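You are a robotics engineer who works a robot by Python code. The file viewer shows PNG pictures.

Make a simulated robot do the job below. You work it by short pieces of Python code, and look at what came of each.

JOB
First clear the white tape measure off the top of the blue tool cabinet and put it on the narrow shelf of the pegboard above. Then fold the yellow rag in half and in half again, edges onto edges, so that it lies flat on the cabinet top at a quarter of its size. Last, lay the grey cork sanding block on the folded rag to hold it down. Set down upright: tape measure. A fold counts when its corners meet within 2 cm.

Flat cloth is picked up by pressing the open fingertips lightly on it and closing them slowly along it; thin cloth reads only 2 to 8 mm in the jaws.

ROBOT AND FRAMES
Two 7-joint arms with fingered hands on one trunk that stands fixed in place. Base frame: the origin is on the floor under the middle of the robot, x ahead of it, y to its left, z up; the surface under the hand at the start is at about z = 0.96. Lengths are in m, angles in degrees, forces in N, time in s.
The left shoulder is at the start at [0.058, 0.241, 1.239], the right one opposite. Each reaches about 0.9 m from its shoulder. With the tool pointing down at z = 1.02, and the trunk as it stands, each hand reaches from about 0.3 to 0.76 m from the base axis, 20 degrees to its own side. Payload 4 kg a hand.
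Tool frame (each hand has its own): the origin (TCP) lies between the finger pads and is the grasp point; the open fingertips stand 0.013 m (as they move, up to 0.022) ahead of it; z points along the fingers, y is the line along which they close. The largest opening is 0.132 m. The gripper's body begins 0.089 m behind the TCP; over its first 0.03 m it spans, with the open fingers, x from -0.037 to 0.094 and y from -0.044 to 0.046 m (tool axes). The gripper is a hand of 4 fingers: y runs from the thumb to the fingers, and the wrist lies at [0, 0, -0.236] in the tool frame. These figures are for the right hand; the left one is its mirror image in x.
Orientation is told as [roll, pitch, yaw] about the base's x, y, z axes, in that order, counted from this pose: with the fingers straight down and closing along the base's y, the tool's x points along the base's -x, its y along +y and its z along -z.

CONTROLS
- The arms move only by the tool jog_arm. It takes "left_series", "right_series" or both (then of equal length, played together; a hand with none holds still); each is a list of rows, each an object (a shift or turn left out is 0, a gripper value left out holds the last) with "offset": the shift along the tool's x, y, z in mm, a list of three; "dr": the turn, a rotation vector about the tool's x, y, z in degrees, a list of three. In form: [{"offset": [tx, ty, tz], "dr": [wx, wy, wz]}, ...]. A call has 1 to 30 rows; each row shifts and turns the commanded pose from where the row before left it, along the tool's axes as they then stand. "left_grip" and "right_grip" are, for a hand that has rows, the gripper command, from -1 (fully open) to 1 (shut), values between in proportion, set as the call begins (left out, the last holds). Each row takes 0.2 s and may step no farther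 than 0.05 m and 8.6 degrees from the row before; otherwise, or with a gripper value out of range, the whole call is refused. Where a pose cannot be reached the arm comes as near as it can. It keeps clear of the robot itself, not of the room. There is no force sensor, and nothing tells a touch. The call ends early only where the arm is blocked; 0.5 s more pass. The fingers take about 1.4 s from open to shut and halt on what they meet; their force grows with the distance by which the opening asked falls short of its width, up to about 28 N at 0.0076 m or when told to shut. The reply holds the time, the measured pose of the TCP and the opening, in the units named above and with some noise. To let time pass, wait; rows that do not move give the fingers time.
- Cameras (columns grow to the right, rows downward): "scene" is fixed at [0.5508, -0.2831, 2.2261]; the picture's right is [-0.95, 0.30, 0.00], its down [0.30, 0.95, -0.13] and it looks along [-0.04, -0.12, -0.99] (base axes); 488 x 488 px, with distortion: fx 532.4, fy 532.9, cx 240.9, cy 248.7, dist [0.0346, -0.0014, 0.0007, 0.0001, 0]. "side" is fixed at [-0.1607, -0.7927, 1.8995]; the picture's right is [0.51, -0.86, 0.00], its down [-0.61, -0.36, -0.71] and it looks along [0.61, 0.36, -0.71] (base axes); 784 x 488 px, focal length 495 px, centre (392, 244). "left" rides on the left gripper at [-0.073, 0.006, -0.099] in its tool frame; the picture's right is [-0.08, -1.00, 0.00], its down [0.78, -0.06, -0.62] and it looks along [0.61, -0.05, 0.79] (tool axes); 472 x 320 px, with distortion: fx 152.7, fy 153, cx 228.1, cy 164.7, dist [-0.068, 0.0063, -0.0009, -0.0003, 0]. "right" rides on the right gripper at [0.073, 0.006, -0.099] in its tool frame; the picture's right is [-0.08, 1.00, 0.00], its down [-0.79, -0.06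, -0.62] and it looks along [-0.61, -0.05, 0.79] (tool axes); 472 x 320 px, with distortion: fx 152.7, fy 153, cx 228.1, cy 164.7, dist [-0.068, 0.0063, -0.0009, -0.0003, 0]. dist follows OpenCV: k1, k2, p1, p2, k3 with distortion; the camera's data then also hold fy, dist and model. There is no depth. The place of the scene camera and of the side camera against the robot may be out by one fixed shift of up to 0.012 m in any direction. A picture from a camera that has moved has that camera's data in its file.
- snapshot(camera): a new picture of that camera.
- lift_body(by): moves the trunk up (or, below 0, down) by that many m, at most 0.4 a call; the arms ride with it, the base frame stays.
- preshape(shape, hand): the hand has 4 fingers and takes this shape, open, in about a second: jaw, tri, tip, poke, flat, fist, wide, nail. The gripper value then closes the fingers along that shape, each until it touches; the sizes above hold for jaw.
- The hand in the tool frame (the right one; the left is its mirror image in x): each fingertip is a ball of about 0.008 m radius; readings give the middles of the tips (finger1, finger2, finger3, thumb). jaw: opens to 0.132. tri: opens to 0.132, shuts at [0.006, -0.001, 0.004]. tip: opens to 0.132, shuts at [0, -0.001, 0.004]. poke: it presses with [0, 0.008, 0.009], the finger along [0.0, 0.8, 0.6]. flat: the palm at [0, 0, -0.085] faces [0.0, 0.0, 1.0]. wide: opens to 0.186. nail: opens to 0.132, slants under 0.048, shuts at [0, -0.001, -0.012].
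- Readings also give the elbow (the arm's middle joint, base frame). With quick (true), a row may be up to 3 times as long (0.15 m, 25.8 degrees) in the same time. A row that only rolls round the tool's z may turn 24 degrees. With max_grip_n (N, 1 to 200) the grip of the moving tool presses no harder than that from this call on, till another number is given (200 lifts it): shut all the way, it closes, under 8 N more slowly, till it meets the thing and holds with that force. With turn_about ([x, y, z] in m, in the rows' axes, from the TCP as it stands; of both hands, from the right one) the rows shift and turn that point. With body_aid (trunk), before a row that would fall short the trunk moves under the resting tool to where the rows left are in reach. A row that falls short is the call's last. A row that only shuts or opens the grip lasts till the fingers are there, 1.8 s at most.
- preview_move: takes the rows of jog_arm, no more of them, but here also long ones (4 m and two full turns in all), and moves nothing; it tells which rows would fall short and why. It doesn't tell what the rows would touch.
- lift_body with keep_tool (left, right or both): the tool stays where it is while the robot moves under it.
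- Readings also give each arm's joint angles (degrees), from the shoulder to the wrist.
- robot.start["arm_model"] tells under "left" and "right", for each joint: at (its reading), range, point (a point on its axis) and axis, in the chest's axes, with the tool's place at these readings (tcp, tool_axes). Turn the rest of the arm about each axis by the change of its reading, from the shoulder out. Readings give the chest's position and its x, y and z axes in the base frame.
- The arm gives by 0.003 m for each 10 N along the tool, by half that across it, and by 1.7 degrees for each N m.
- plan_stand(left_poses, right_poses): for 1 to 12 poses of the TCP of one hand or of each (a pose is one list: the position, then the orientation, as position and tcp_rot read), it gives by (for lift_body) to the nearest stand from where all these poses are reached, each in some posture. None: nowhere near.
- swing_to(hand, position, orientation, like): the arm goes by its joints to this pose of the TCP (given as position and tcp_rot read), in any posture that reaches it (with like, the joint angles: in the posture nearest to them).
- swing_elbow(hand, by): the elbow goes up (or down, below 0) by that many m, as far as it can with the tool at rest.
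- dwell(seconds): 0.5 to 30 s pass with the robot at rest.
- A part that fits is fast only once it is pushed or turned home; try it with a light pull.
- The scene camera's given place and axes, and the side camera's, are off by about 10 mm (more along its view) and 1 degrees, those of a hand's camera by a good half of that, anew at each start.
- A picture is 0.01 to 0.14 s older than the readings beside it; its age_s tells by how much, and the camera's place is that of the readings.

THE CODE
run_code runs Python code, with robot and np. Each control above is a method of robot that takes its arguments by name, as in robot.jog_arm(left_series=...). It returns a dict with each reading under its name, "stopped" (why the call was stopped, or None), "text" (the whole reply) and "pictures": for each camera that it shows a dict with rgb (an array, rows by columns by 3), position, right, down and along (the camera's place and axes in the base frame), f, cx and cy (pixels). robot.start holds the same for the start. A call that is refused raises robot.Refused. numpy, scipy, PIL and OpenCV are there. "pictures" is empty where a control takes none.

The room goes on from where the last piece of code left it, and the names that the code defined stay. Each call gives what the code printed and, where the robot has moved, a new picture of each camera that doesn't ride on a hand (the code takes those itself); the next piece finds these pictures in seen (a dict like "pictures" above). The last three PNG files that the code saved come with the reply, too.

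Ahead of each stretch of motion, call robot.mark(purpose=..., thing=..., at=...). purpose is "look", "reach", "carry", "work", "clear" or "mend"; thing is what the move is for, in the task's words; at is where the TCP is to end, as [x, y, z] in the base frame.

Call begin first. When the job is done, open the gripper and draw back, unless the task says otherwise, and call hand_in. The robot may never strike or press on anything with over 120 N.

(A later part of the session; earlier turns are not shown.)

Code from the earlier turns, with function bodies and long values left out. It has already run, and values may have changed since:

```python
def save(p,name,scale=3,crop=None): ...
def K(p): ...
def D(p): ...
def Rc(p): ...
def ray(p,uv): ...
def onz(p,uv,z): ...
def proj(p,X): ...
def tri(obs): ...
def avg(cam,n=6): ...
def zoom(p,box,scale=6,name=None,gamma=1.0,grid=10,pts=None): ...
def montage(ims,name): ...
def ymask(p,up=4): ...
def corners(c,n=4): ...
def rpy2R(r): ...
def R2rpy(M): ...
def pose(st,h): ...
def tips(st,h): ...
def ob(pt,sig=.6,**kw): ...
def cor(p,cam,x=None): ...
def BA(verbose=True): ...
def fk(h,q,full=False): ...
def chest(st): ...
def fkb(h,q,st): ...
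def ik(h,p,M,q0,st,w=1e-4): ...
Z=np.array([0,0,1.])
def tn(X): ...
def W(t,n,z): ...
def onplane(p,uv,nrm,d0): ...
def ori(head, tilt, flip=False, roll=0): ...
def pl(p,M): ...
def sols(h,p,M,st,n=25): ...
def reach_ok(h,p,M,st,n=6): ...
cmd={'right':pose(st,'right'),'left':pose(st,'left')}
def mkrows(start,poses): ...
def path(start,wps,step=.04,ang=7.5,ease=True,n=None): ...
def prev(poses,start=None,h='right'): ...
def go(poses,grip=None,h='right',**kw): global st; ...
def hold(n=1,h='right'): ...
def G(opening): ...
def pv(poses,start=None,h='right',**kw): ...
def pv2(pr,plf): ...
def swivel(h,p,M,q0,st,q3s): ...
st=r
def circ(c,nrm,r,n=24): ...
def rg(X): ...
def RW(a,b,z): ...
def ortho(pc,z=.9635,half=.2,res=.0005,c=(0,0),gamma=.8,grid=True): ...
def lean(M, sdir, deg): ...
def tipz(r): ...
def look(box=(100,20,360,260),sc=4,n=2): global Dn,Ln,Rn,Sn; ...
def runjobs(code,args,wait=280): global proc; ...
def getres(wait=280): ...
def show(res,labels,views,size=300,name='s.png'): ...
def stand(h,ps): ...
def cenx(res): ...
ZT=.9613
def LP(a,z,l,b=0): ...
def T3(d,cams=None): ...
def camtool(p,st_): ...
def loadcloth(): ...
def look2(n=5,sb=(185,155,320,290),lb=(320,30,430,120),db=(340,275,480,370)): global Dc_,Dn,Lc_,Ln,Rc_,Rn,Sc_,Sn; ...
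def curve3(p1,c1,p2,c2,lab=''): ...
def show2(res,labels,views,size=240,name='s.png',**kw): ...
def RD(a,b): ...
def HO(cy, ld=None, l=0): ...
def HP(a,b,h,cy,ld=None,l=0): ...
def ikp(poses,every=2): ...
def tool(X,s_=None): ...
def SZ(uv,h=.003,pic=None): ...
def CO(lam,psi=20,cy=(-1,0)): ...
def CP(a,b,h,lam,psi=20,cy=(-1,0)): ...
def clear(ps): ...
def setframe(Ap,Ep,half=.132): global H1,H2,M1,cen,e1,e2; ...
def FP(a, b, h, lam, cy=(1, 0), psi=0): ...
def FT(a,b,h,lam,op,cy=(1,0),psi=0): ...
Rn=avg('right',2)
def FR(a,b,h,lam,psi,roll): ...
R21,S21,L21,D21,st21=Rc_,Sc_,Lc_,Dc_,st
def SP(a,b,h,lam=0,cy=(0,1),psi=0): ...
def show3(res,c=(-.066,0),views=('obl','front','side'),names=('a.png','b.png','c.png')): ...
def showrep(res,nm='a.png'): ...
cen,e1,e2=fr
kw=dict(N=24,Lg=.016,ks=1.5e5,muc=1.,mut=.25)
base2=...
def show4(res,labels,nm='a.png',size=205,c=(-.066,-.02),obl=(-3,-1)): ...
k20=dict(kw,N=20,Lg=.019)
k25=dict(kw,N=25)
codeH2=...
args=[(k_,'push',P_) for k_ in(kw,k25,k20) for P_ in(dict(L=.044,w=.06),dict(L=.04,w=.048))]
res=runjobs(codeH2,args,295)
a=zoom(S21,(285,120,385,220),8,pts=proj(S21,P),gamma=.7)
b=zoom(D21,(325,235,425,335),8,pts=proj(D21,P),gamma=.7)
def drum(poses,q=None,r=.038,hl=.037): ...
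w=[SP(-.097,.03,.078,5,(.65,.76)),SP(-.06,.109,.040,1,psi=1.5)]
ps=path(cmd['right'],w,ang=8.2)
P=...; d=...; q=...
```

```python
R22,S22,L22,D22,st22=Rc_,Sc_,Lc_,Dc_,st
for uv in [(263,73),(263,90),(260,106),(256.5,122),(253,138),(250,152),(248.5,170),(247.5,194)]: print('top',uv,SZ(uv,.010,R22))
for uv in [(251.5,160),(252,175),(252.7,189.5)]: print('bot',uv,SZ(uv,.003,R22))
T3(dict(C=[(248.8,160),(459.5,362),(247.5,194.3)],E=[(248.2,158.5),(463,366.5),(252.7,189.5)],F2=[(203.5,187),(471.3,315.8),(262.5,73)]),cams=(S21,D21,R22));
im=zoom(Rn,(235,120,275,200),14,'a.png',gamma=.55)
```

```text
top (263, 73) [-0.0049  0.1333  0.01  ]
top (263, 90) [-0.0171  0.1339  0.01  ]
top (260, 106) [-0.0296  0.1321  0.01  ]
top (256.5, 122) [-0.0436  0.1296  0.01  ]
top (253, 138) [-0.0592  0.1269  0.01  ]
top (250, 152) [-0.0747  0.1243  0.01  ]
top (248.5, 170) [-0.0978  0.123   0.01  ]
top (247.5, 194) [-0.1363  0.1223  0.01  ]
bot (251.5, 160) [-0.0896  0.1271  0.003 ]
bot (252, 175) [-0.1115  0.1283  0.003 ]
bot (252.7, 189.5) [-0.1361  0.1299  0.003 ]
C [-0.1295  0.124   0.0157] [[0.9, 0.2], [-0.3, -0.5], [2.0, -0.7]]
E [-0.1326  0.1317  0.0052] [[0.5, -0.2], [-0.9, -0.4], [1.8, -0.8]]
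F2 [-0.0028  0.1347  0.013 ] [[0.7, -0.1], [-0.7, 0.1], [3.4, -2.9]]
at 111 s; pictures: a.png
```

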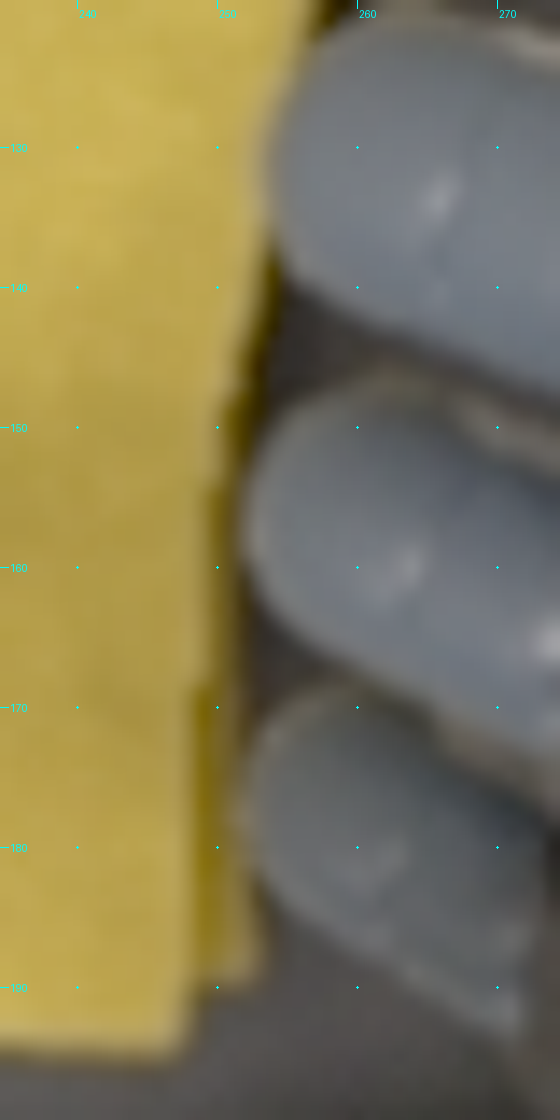

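```python
import inspect
look2(sb=(190,145,325,280))
print(tipz(st), st['right_opening'])
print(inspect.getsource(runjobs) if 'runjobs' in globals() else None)
```

```text
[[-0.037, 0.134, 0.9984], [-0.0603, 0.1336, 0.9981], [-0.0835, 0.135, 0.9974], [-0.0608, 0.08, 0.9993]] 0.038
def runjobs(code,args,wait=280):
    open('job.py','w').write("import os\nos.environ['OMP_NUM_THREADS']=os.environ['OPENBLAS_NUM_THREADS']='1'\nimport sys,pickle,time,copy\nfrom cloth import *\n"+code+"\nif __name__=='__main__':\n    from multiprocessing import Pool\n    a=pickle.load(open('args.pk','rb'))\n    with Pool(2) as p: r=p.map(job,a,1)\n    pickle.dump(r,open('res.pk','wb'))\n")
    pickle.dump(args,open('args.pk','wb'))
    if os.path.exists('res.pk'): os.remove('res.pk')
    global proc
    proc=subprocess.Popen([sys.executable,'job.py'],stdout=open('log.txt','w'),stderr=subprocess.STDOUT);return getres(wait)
at 111 s; pictures: a.png, b.png, c.png
```

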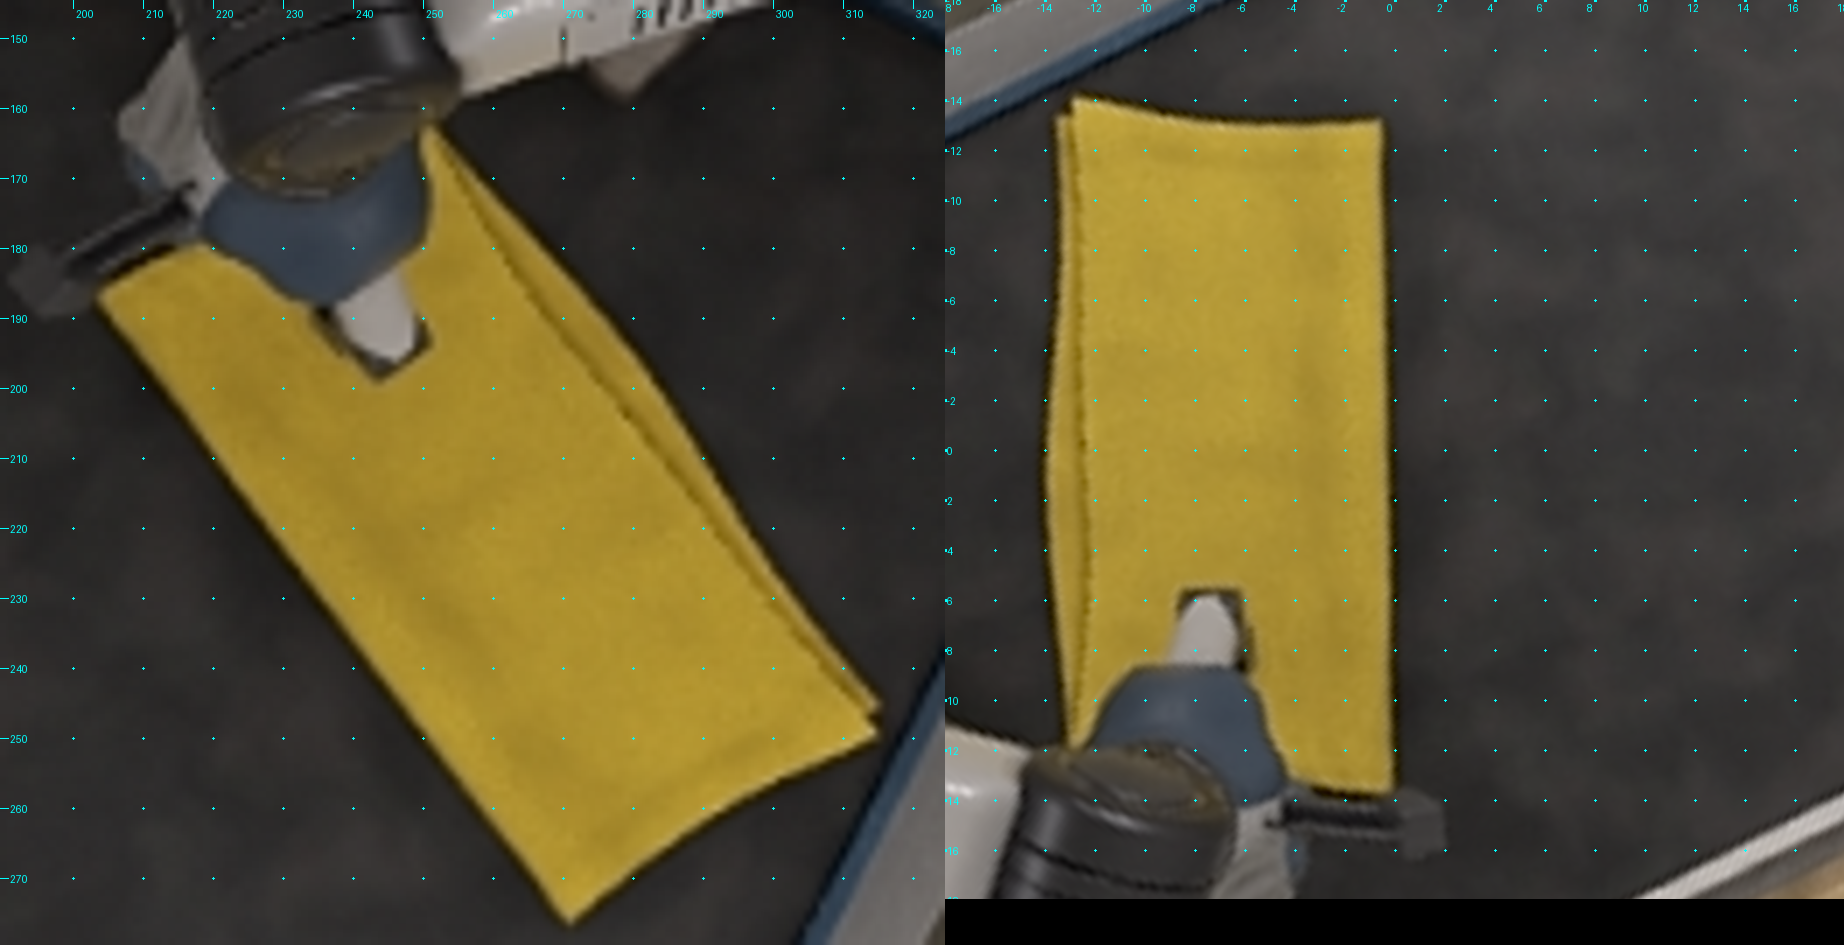

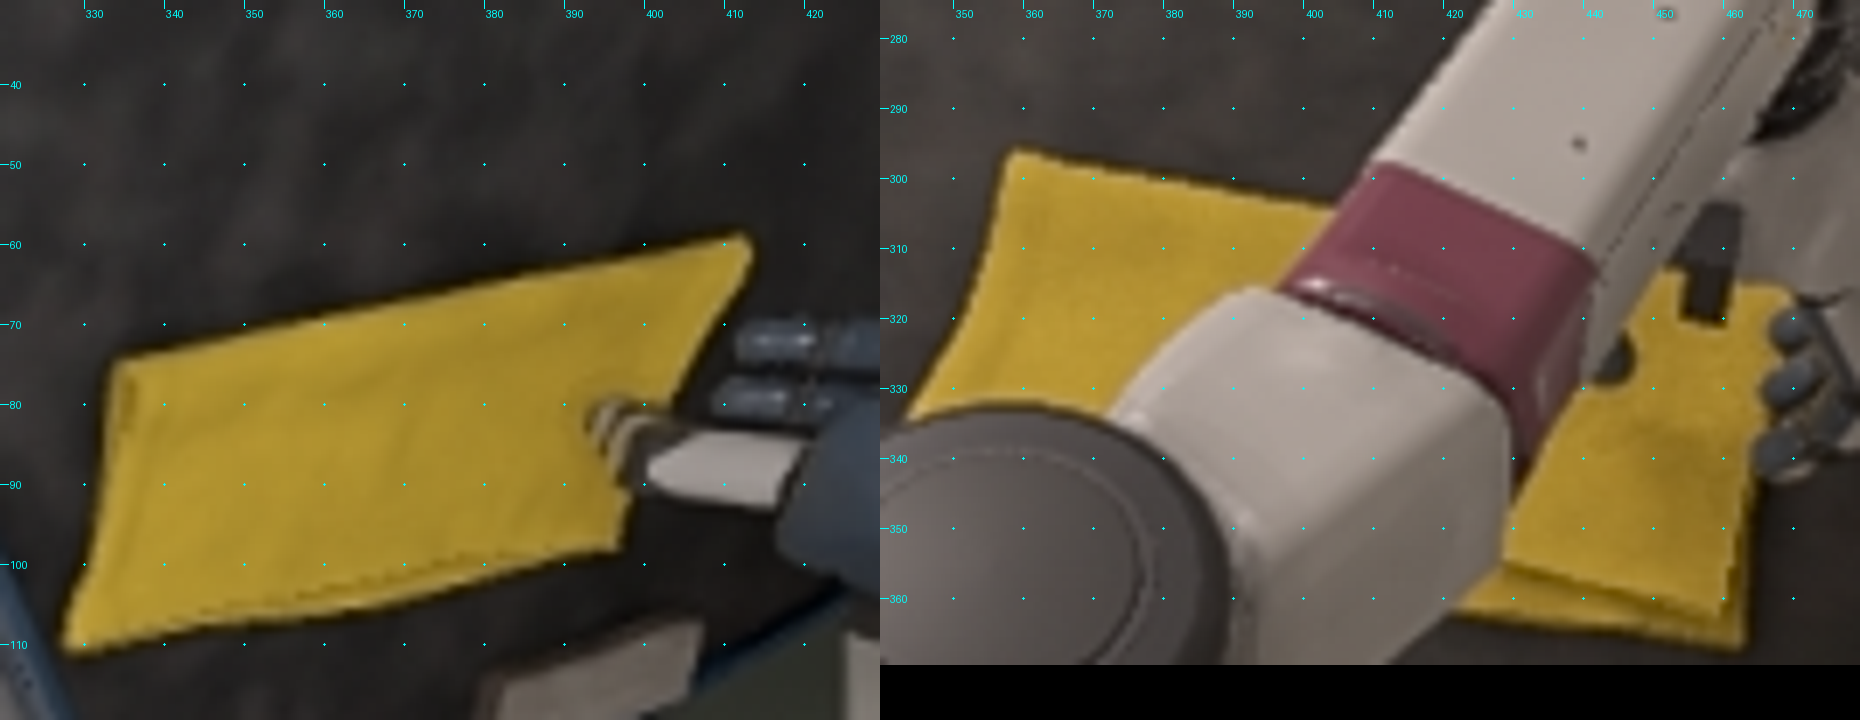

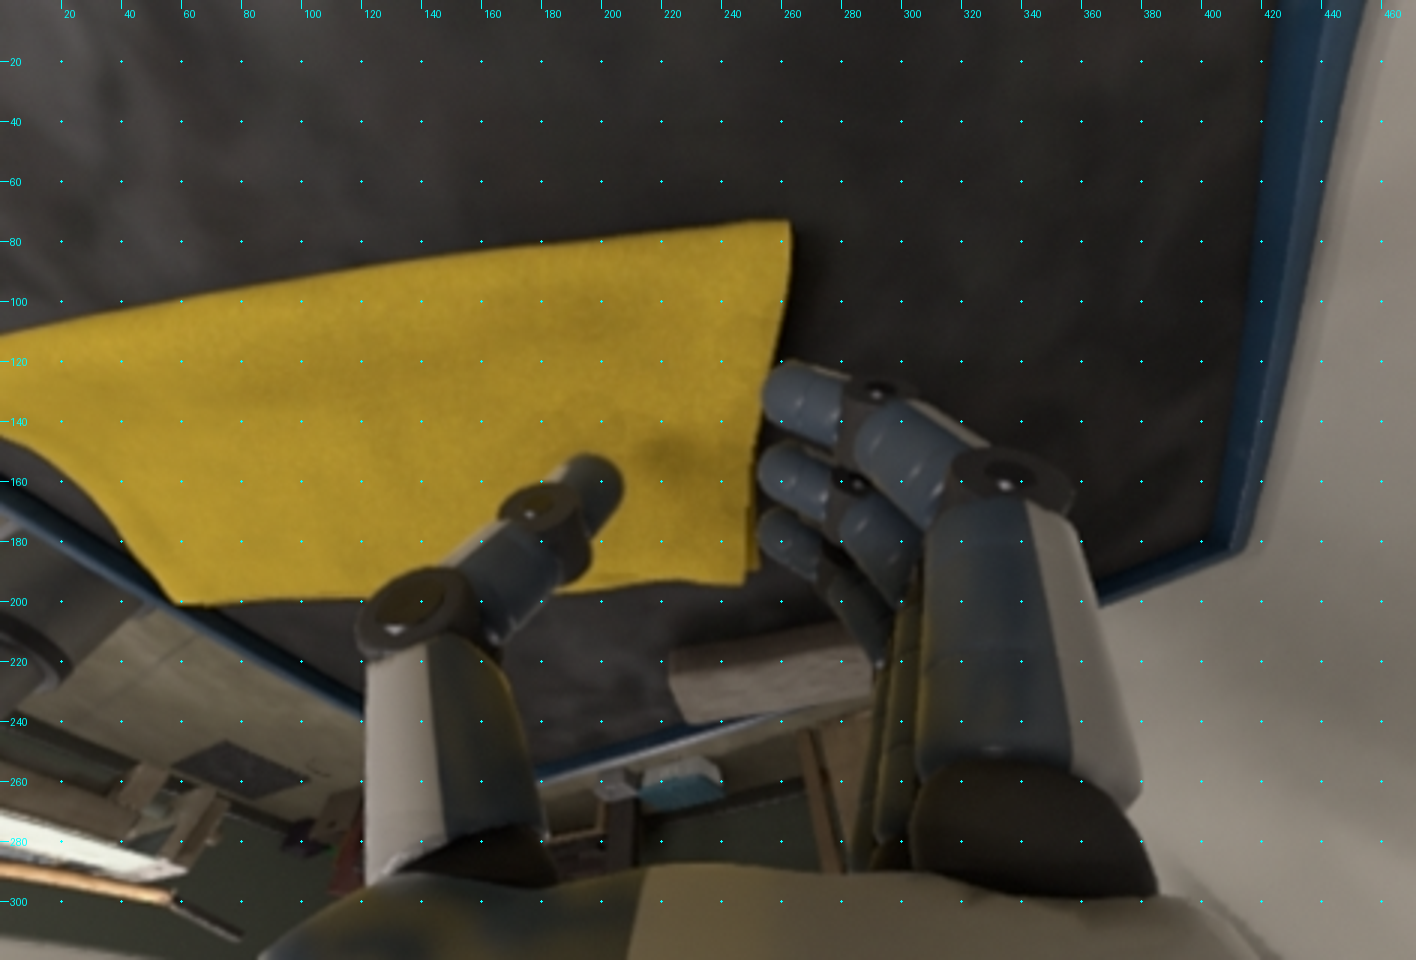

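```python
def ptips(P,op):
    p,M=P
    T=np.array([[.023,op/2+.008,.005],[0,op/2+.008,.005],[-.023,op/2+.008,.005],[0,-op/2-.008,.004]])
    return (rg(p+T@M.T)-[0,0,ZT]).round(4)
print(ptips(cmd['right'],.038)); print((np.array(tipz(st))-[0,0,ZT]).round(4))
P=SP(-.06,.114,.0145,-5,psi=1.5)
print(ptips(P,.038))
print(drum([P])[0])
print(pv([P]))
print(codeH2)
```

```text
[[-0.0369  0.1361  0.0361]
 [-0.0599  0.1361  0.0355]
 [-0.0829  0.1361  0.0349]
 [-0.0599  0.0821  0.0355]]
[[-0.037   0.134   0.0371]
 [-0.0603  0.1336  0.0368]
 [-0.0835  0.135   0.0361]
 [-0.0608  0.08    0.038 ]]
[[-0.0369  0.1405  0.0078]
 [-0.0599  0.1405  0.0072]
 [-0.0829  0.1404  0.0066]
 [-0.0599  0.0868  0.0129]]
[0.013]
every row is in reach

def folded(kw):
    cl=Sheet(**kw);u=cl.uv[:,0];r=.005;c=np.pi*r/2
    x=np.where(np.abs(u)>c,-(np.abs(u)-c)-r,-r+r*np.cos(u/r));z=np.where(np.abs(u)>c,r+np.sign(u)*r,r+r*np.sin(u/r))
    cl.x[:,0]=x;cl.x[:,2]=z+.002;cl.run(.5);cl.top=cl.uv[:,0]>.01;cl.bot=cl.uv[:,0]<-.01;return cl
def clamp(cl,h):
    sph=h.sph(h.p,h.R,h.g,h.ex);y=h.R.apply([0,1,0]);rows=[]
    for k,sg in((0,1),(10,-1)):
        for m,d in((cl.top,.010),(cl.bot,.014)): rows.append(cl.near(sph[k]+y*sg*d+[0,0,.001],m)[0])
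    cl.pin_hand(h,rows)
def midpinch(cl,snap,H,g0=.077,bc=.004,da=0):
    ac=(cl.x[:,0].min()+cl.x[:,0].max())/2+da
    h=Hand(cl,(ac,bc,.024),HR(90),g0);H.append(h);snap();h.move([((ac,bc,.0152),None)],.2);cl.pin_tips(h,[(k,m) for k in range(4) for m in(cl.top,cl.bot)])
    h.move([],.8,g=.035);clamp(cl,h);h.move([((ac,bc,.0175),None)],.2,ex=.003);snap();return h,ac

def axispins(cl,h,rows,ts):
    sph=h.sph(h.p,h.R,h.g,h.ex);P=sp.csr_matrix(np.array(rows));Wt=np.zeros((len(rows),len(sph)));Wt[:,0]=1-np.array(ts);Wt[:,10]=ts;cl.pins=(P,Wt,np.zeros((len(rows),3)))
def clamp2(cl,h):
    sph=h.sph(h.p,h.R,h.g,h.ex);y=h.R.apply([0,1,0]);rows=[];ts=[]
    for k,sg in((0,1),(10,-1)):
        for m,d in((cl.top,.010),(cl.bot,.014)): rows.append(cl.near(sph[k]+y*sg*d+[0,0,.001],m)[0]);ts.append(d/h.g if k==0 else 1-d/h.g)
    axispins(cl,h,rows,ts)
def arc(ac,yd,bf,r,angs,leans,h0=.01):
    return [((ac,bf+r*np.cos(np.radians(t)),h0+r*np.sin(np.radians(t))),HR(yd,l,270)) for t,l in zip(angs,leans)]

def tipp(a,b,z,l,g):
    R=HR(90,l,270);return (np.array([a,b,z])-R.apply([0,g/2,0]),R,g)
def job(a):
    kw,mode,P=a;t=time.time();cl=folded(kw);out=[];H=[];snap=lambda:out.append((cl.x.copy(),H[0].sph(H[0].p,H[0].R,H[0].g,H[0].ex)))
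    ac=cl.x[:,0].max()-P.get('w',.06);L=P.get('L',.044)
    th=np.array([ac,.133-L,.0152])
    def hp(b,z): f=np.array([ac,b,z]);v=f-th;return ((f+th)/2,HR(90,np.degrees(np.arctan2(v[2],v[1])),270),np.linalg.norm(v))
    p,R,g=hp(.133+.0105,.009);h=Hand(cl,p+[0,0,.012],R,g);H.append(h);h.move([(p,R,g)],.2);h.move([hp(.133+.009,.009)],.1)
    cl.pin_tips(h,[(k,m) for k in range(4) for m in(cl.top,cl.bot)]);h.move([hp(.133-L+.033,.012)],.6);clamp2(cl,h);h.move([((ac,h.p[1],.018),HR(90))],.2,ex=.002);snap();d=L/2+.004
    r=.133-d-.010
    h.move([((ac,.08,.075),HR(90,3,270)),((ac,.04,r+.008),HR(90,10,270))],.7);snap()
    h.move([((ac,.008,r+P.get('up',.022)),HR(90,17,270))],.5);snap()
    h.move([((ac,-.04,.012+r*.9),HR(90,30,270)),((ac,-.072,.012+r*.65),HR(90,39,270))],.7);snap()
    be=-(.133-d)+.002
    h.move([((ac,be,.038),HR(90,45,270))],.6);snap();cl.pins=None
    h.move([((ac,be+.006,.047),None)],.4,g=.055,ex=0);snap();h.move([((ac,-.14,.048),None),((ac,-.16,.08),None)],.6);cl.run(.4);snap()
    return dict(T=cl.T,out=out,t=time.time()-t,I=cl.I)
at 111 s; pictures: scene, side
```

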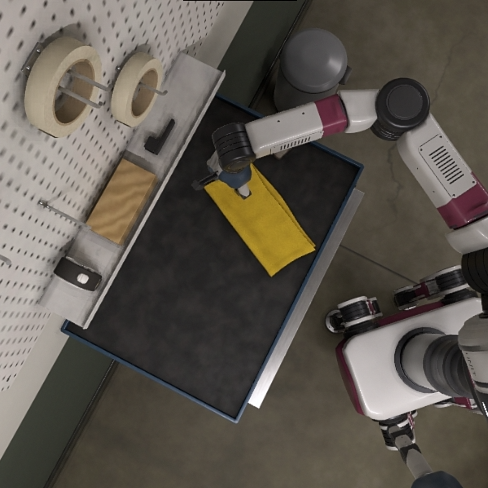

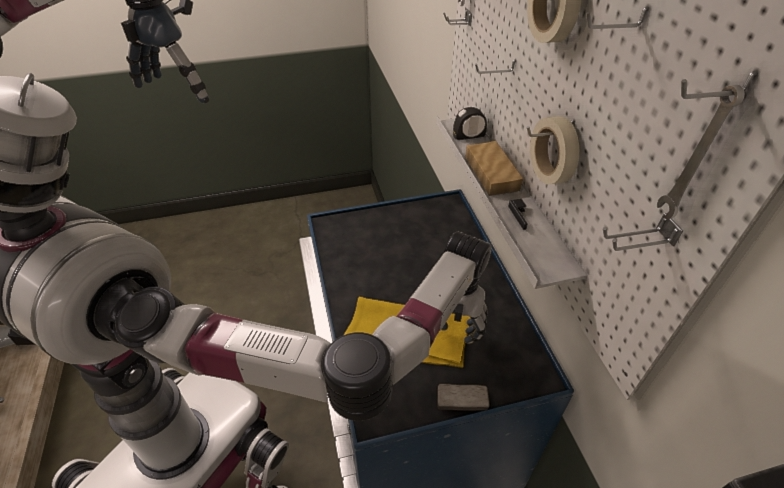

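```python
P=SP(-.06,.1155,.0138,-5,psi=1.5)
robot.mark(purpose='reach',thing='far end of the once-folded yellow rag',at=[float(x) for x in P[0]])
r=go(path(cmd['right'],[SP(-.06,.1155,.026,-4.5,psi=1.5),P],step=.012,ang=4),max_grip_n=7)
print((np.array(tipz(st))-[0,0,ZT]).round(4))
look2(sb=(190,145,325,280))
zoom(Rn,(170,70,310,210),7,'c.png',gamma=.8,grid=10)
```

```text
t 112.7 stopped None pos [ 0.4681 -0.613   0.9772] err mm [1.  0.3 2.1] rot err [ 0.  -0.1 -0.1] open 0.0381 q [104.4, 77.9, 69.3, 72.6, -79.7, -83.5, 65.6] elbow [0.1579, -0.5715, 1.2469] chest [0.0378, 0.0011, 1.2381]
[[-0.0353  0.1411  0.0093]
 [-0.0586  0.1405  0.0089]
 [-0.082   0.1407  0.0085]
 [-0.0589  0.0874  0.0153]]
at 113 s; pictures: scene, side, a.png, b.png, c.png
```

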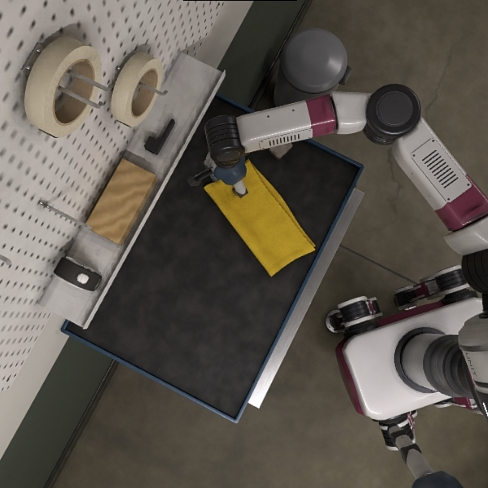

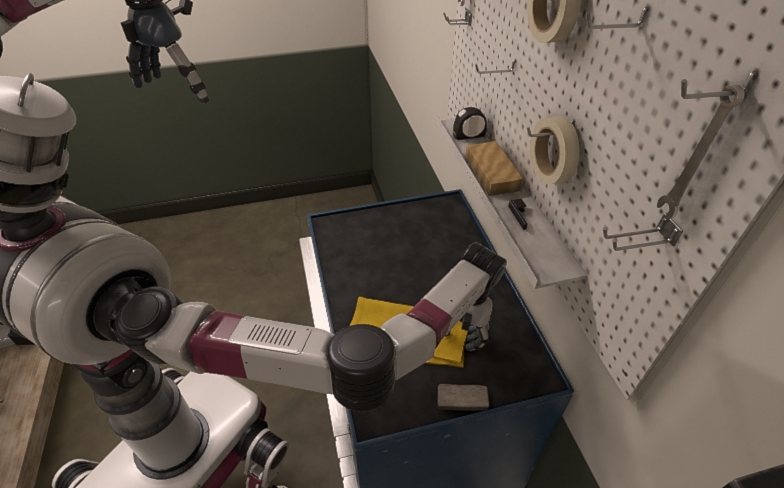

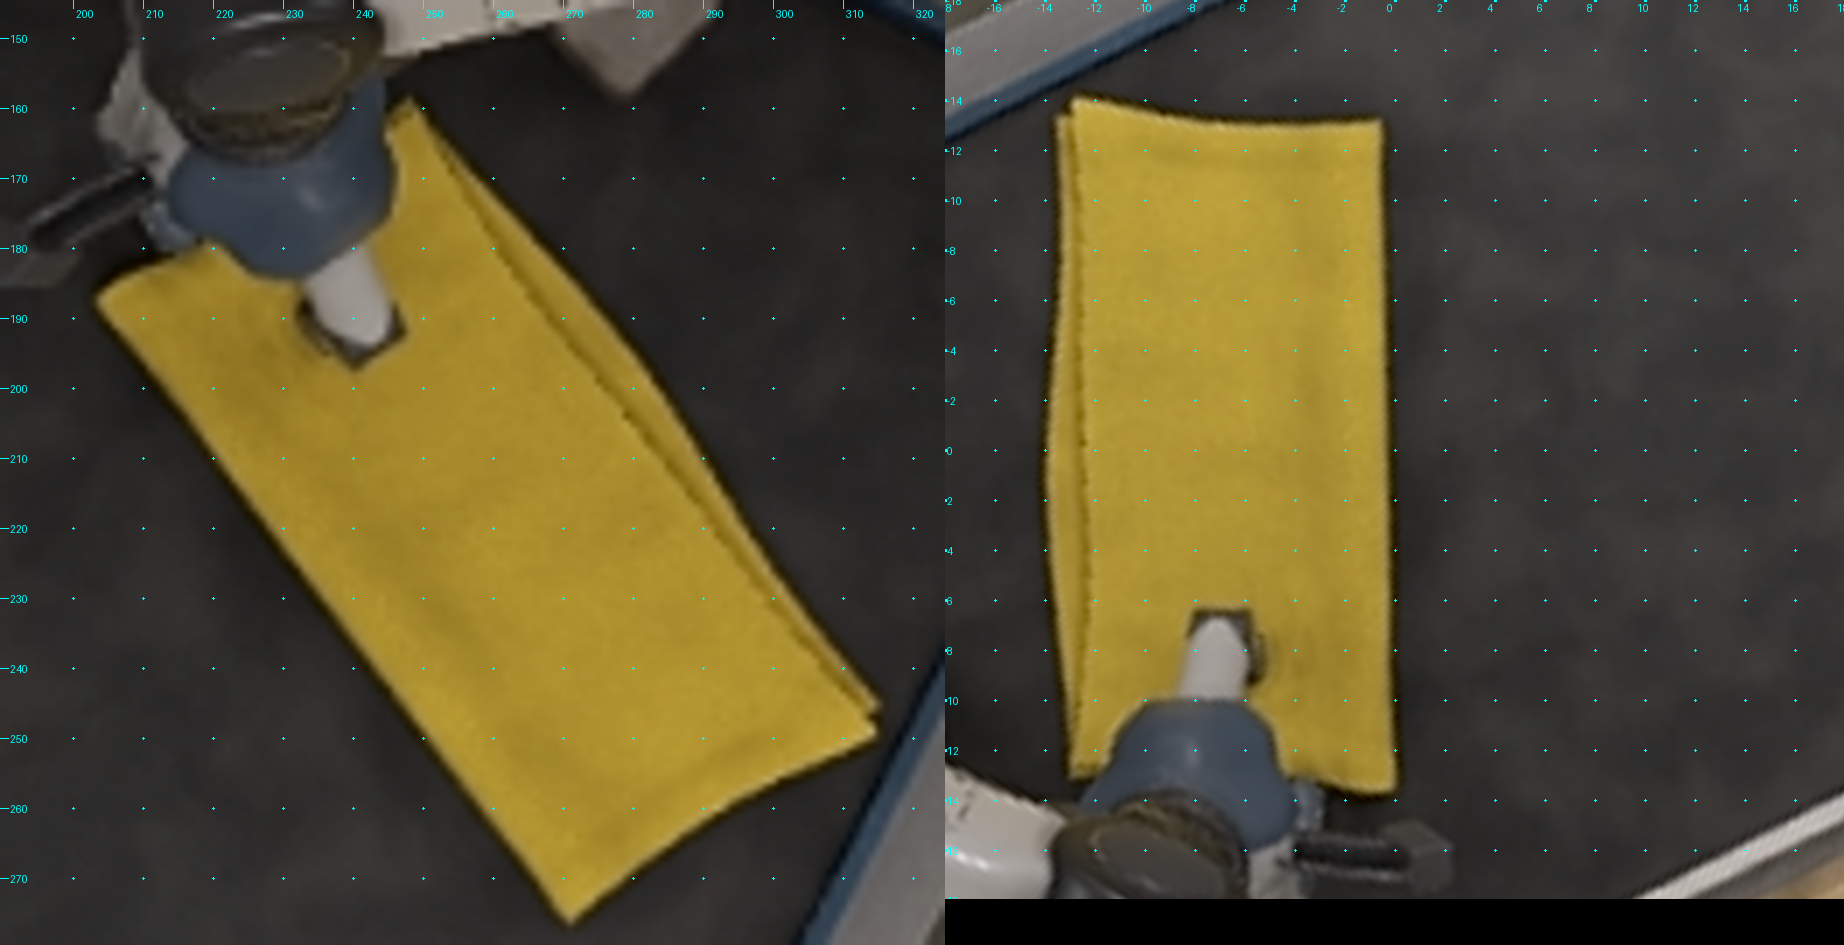

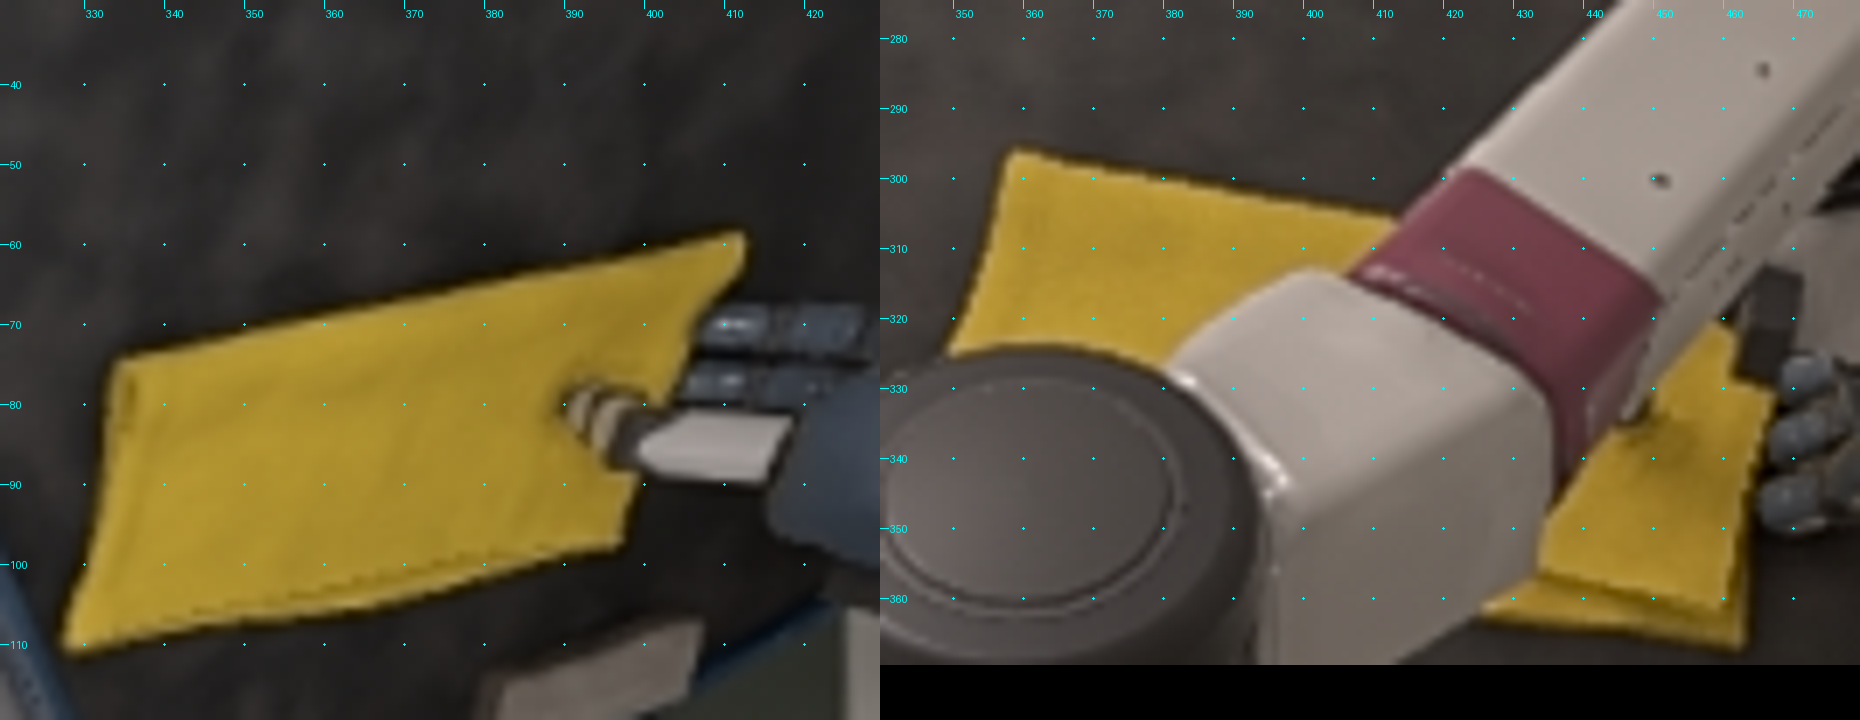

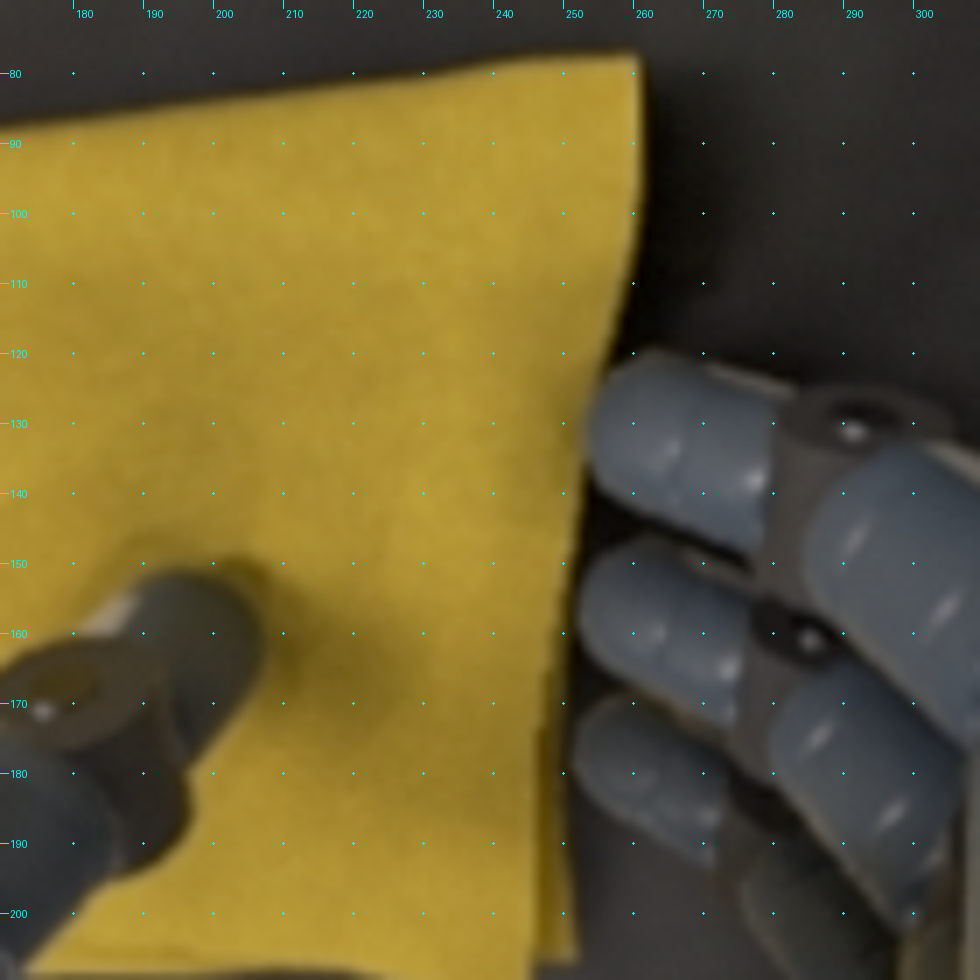

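```python
R_before=Rn
r=go([SP(-.06,.1125,.0137,-5,psi=1.5),SP(-.06,.1095,.0136,-5,psi=1.5),SP(-.06,.1095,.0136,-5,psi=1.5)],grip=G(.020),max_grip_n=7)
print((np.array(tipz(st))-[0,0,ZT]).round(4))
look2(sb=(190,145,325,280))
zoom(Rn,(170,70,310,210),7,'c.png',gamma=.8,grid=10)
```

```text
t 113.7 stopped None pos [ 0.4639 -0.6052  0.9769] err mm [-1.3  2.4  2. ] rot err [ 0.1 -0.1 -0.1] open 0.0238 q [104.7, 78.6, 69.2, 74.5, -80.1, -83.5, 66.8] elbow [0.154, -0.5697, 1.2481] chest [0.0379, 0.0012, 1.2381]
[[-0.0375  0.1242  0.0097]
 [-0.0606  0.1245  0.0087]
 [-0.0835  0.1257  0.0079]
 [-0.0605  0.085   0.0143]]
at 114 s; pictures: scene, side, a.png, b.png, c.png
```

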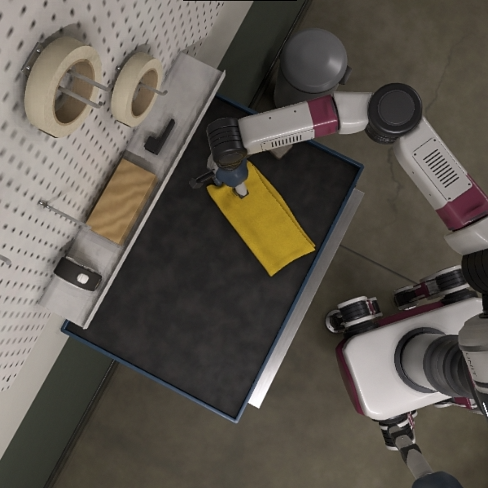

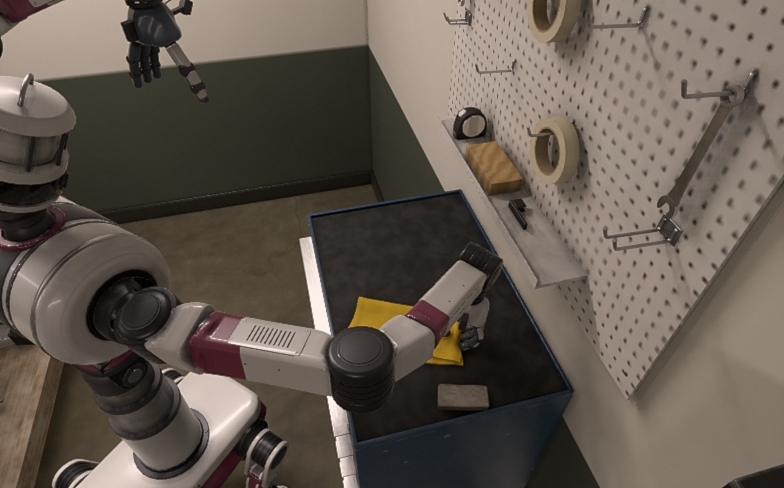

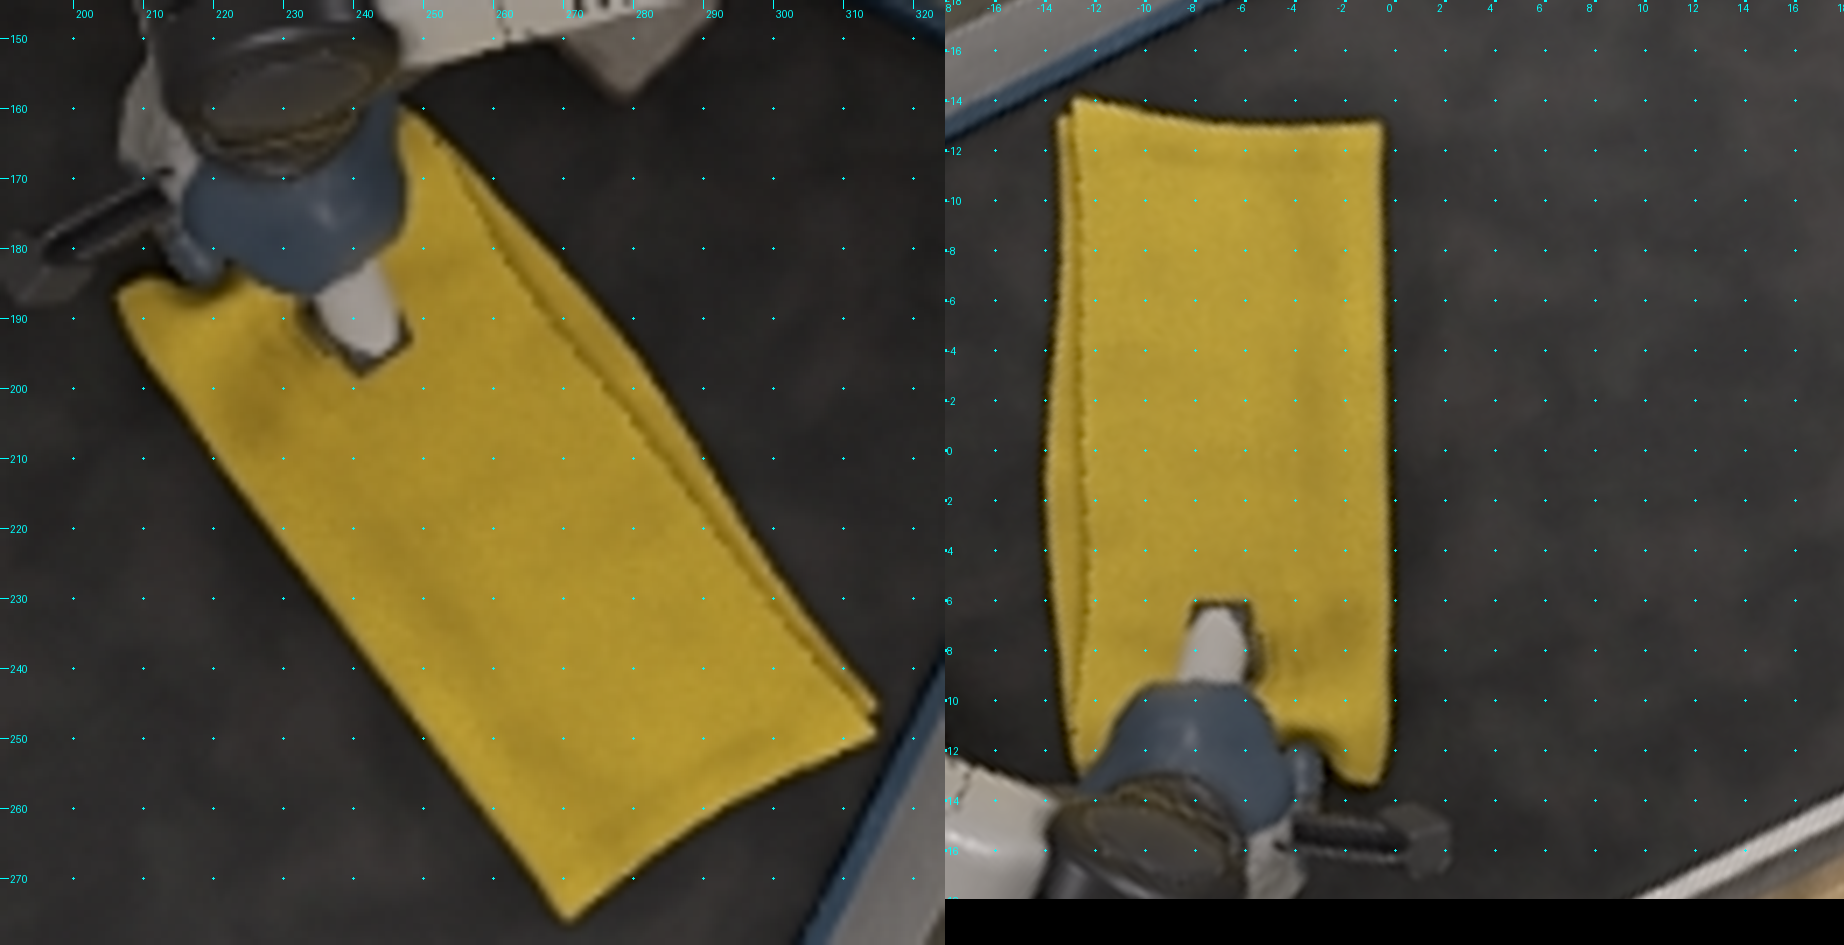

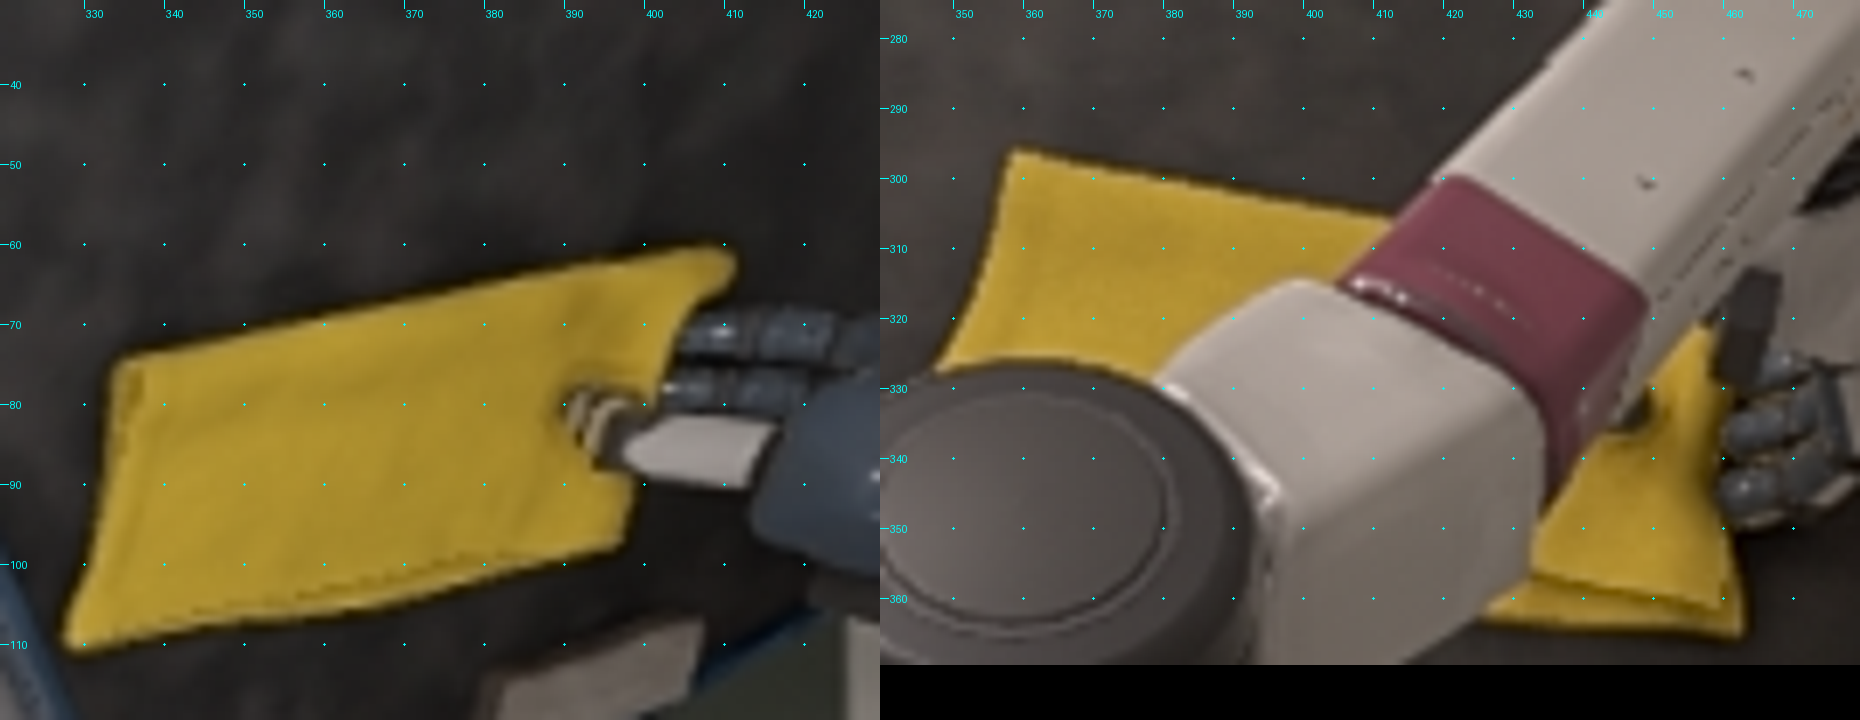

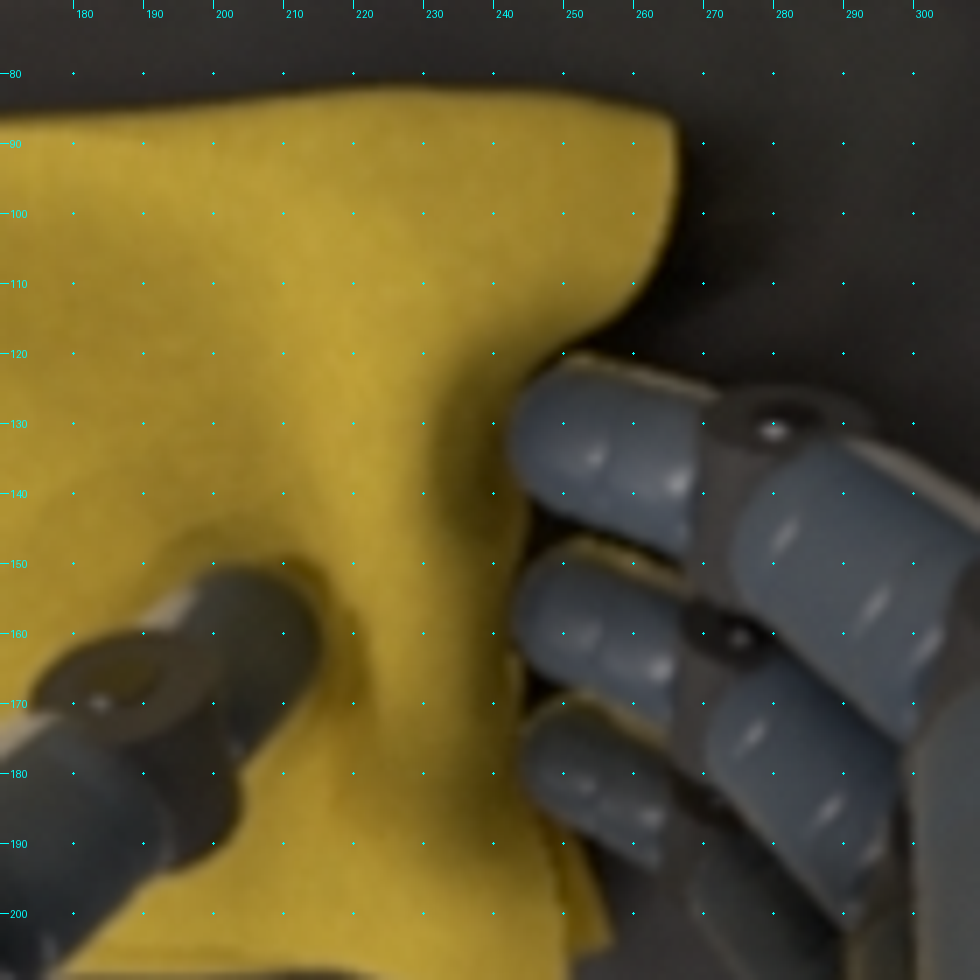

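```python
P=SP(-.06,.107,.0138,-5,psi=1.5)
r=go([SP(-.06,.108,.0137,-5,psi=1.5),P,P,P],grip=G(.0005),max_grip_n=7)
print((np.array(tipz(st))-[0,0,ZT]).round(4))
look2(sb=(190,145,325,280))
zoom(Rn,(170,70,310,210),7,'c.png',gamma=.8,grid=10)
```

```text
t 115.1 stopped None pos [ 0.464  -0.6035  0.9757] err mm [-0.4  1.7  0.6] rot err [ 0.  -0.1 -0.1] open 0.0142 q [104.8, 78.8, 69.1, 75.3, -80.2, -83.3, 67.3] elbow [0.1516, -0.5725, 1.2517] chest [0.0379, 0.0012, 1.2381]
[[-0.0366  0.1155  0.0096]
 [-0.0604  0.1179  0.0084]
 [-0.0831  0.1176  0.0081]
 [-0.0594  0.0906  0.0135]]
at 115 s; pictures: scene, side, a.png, b.png, c.png
```

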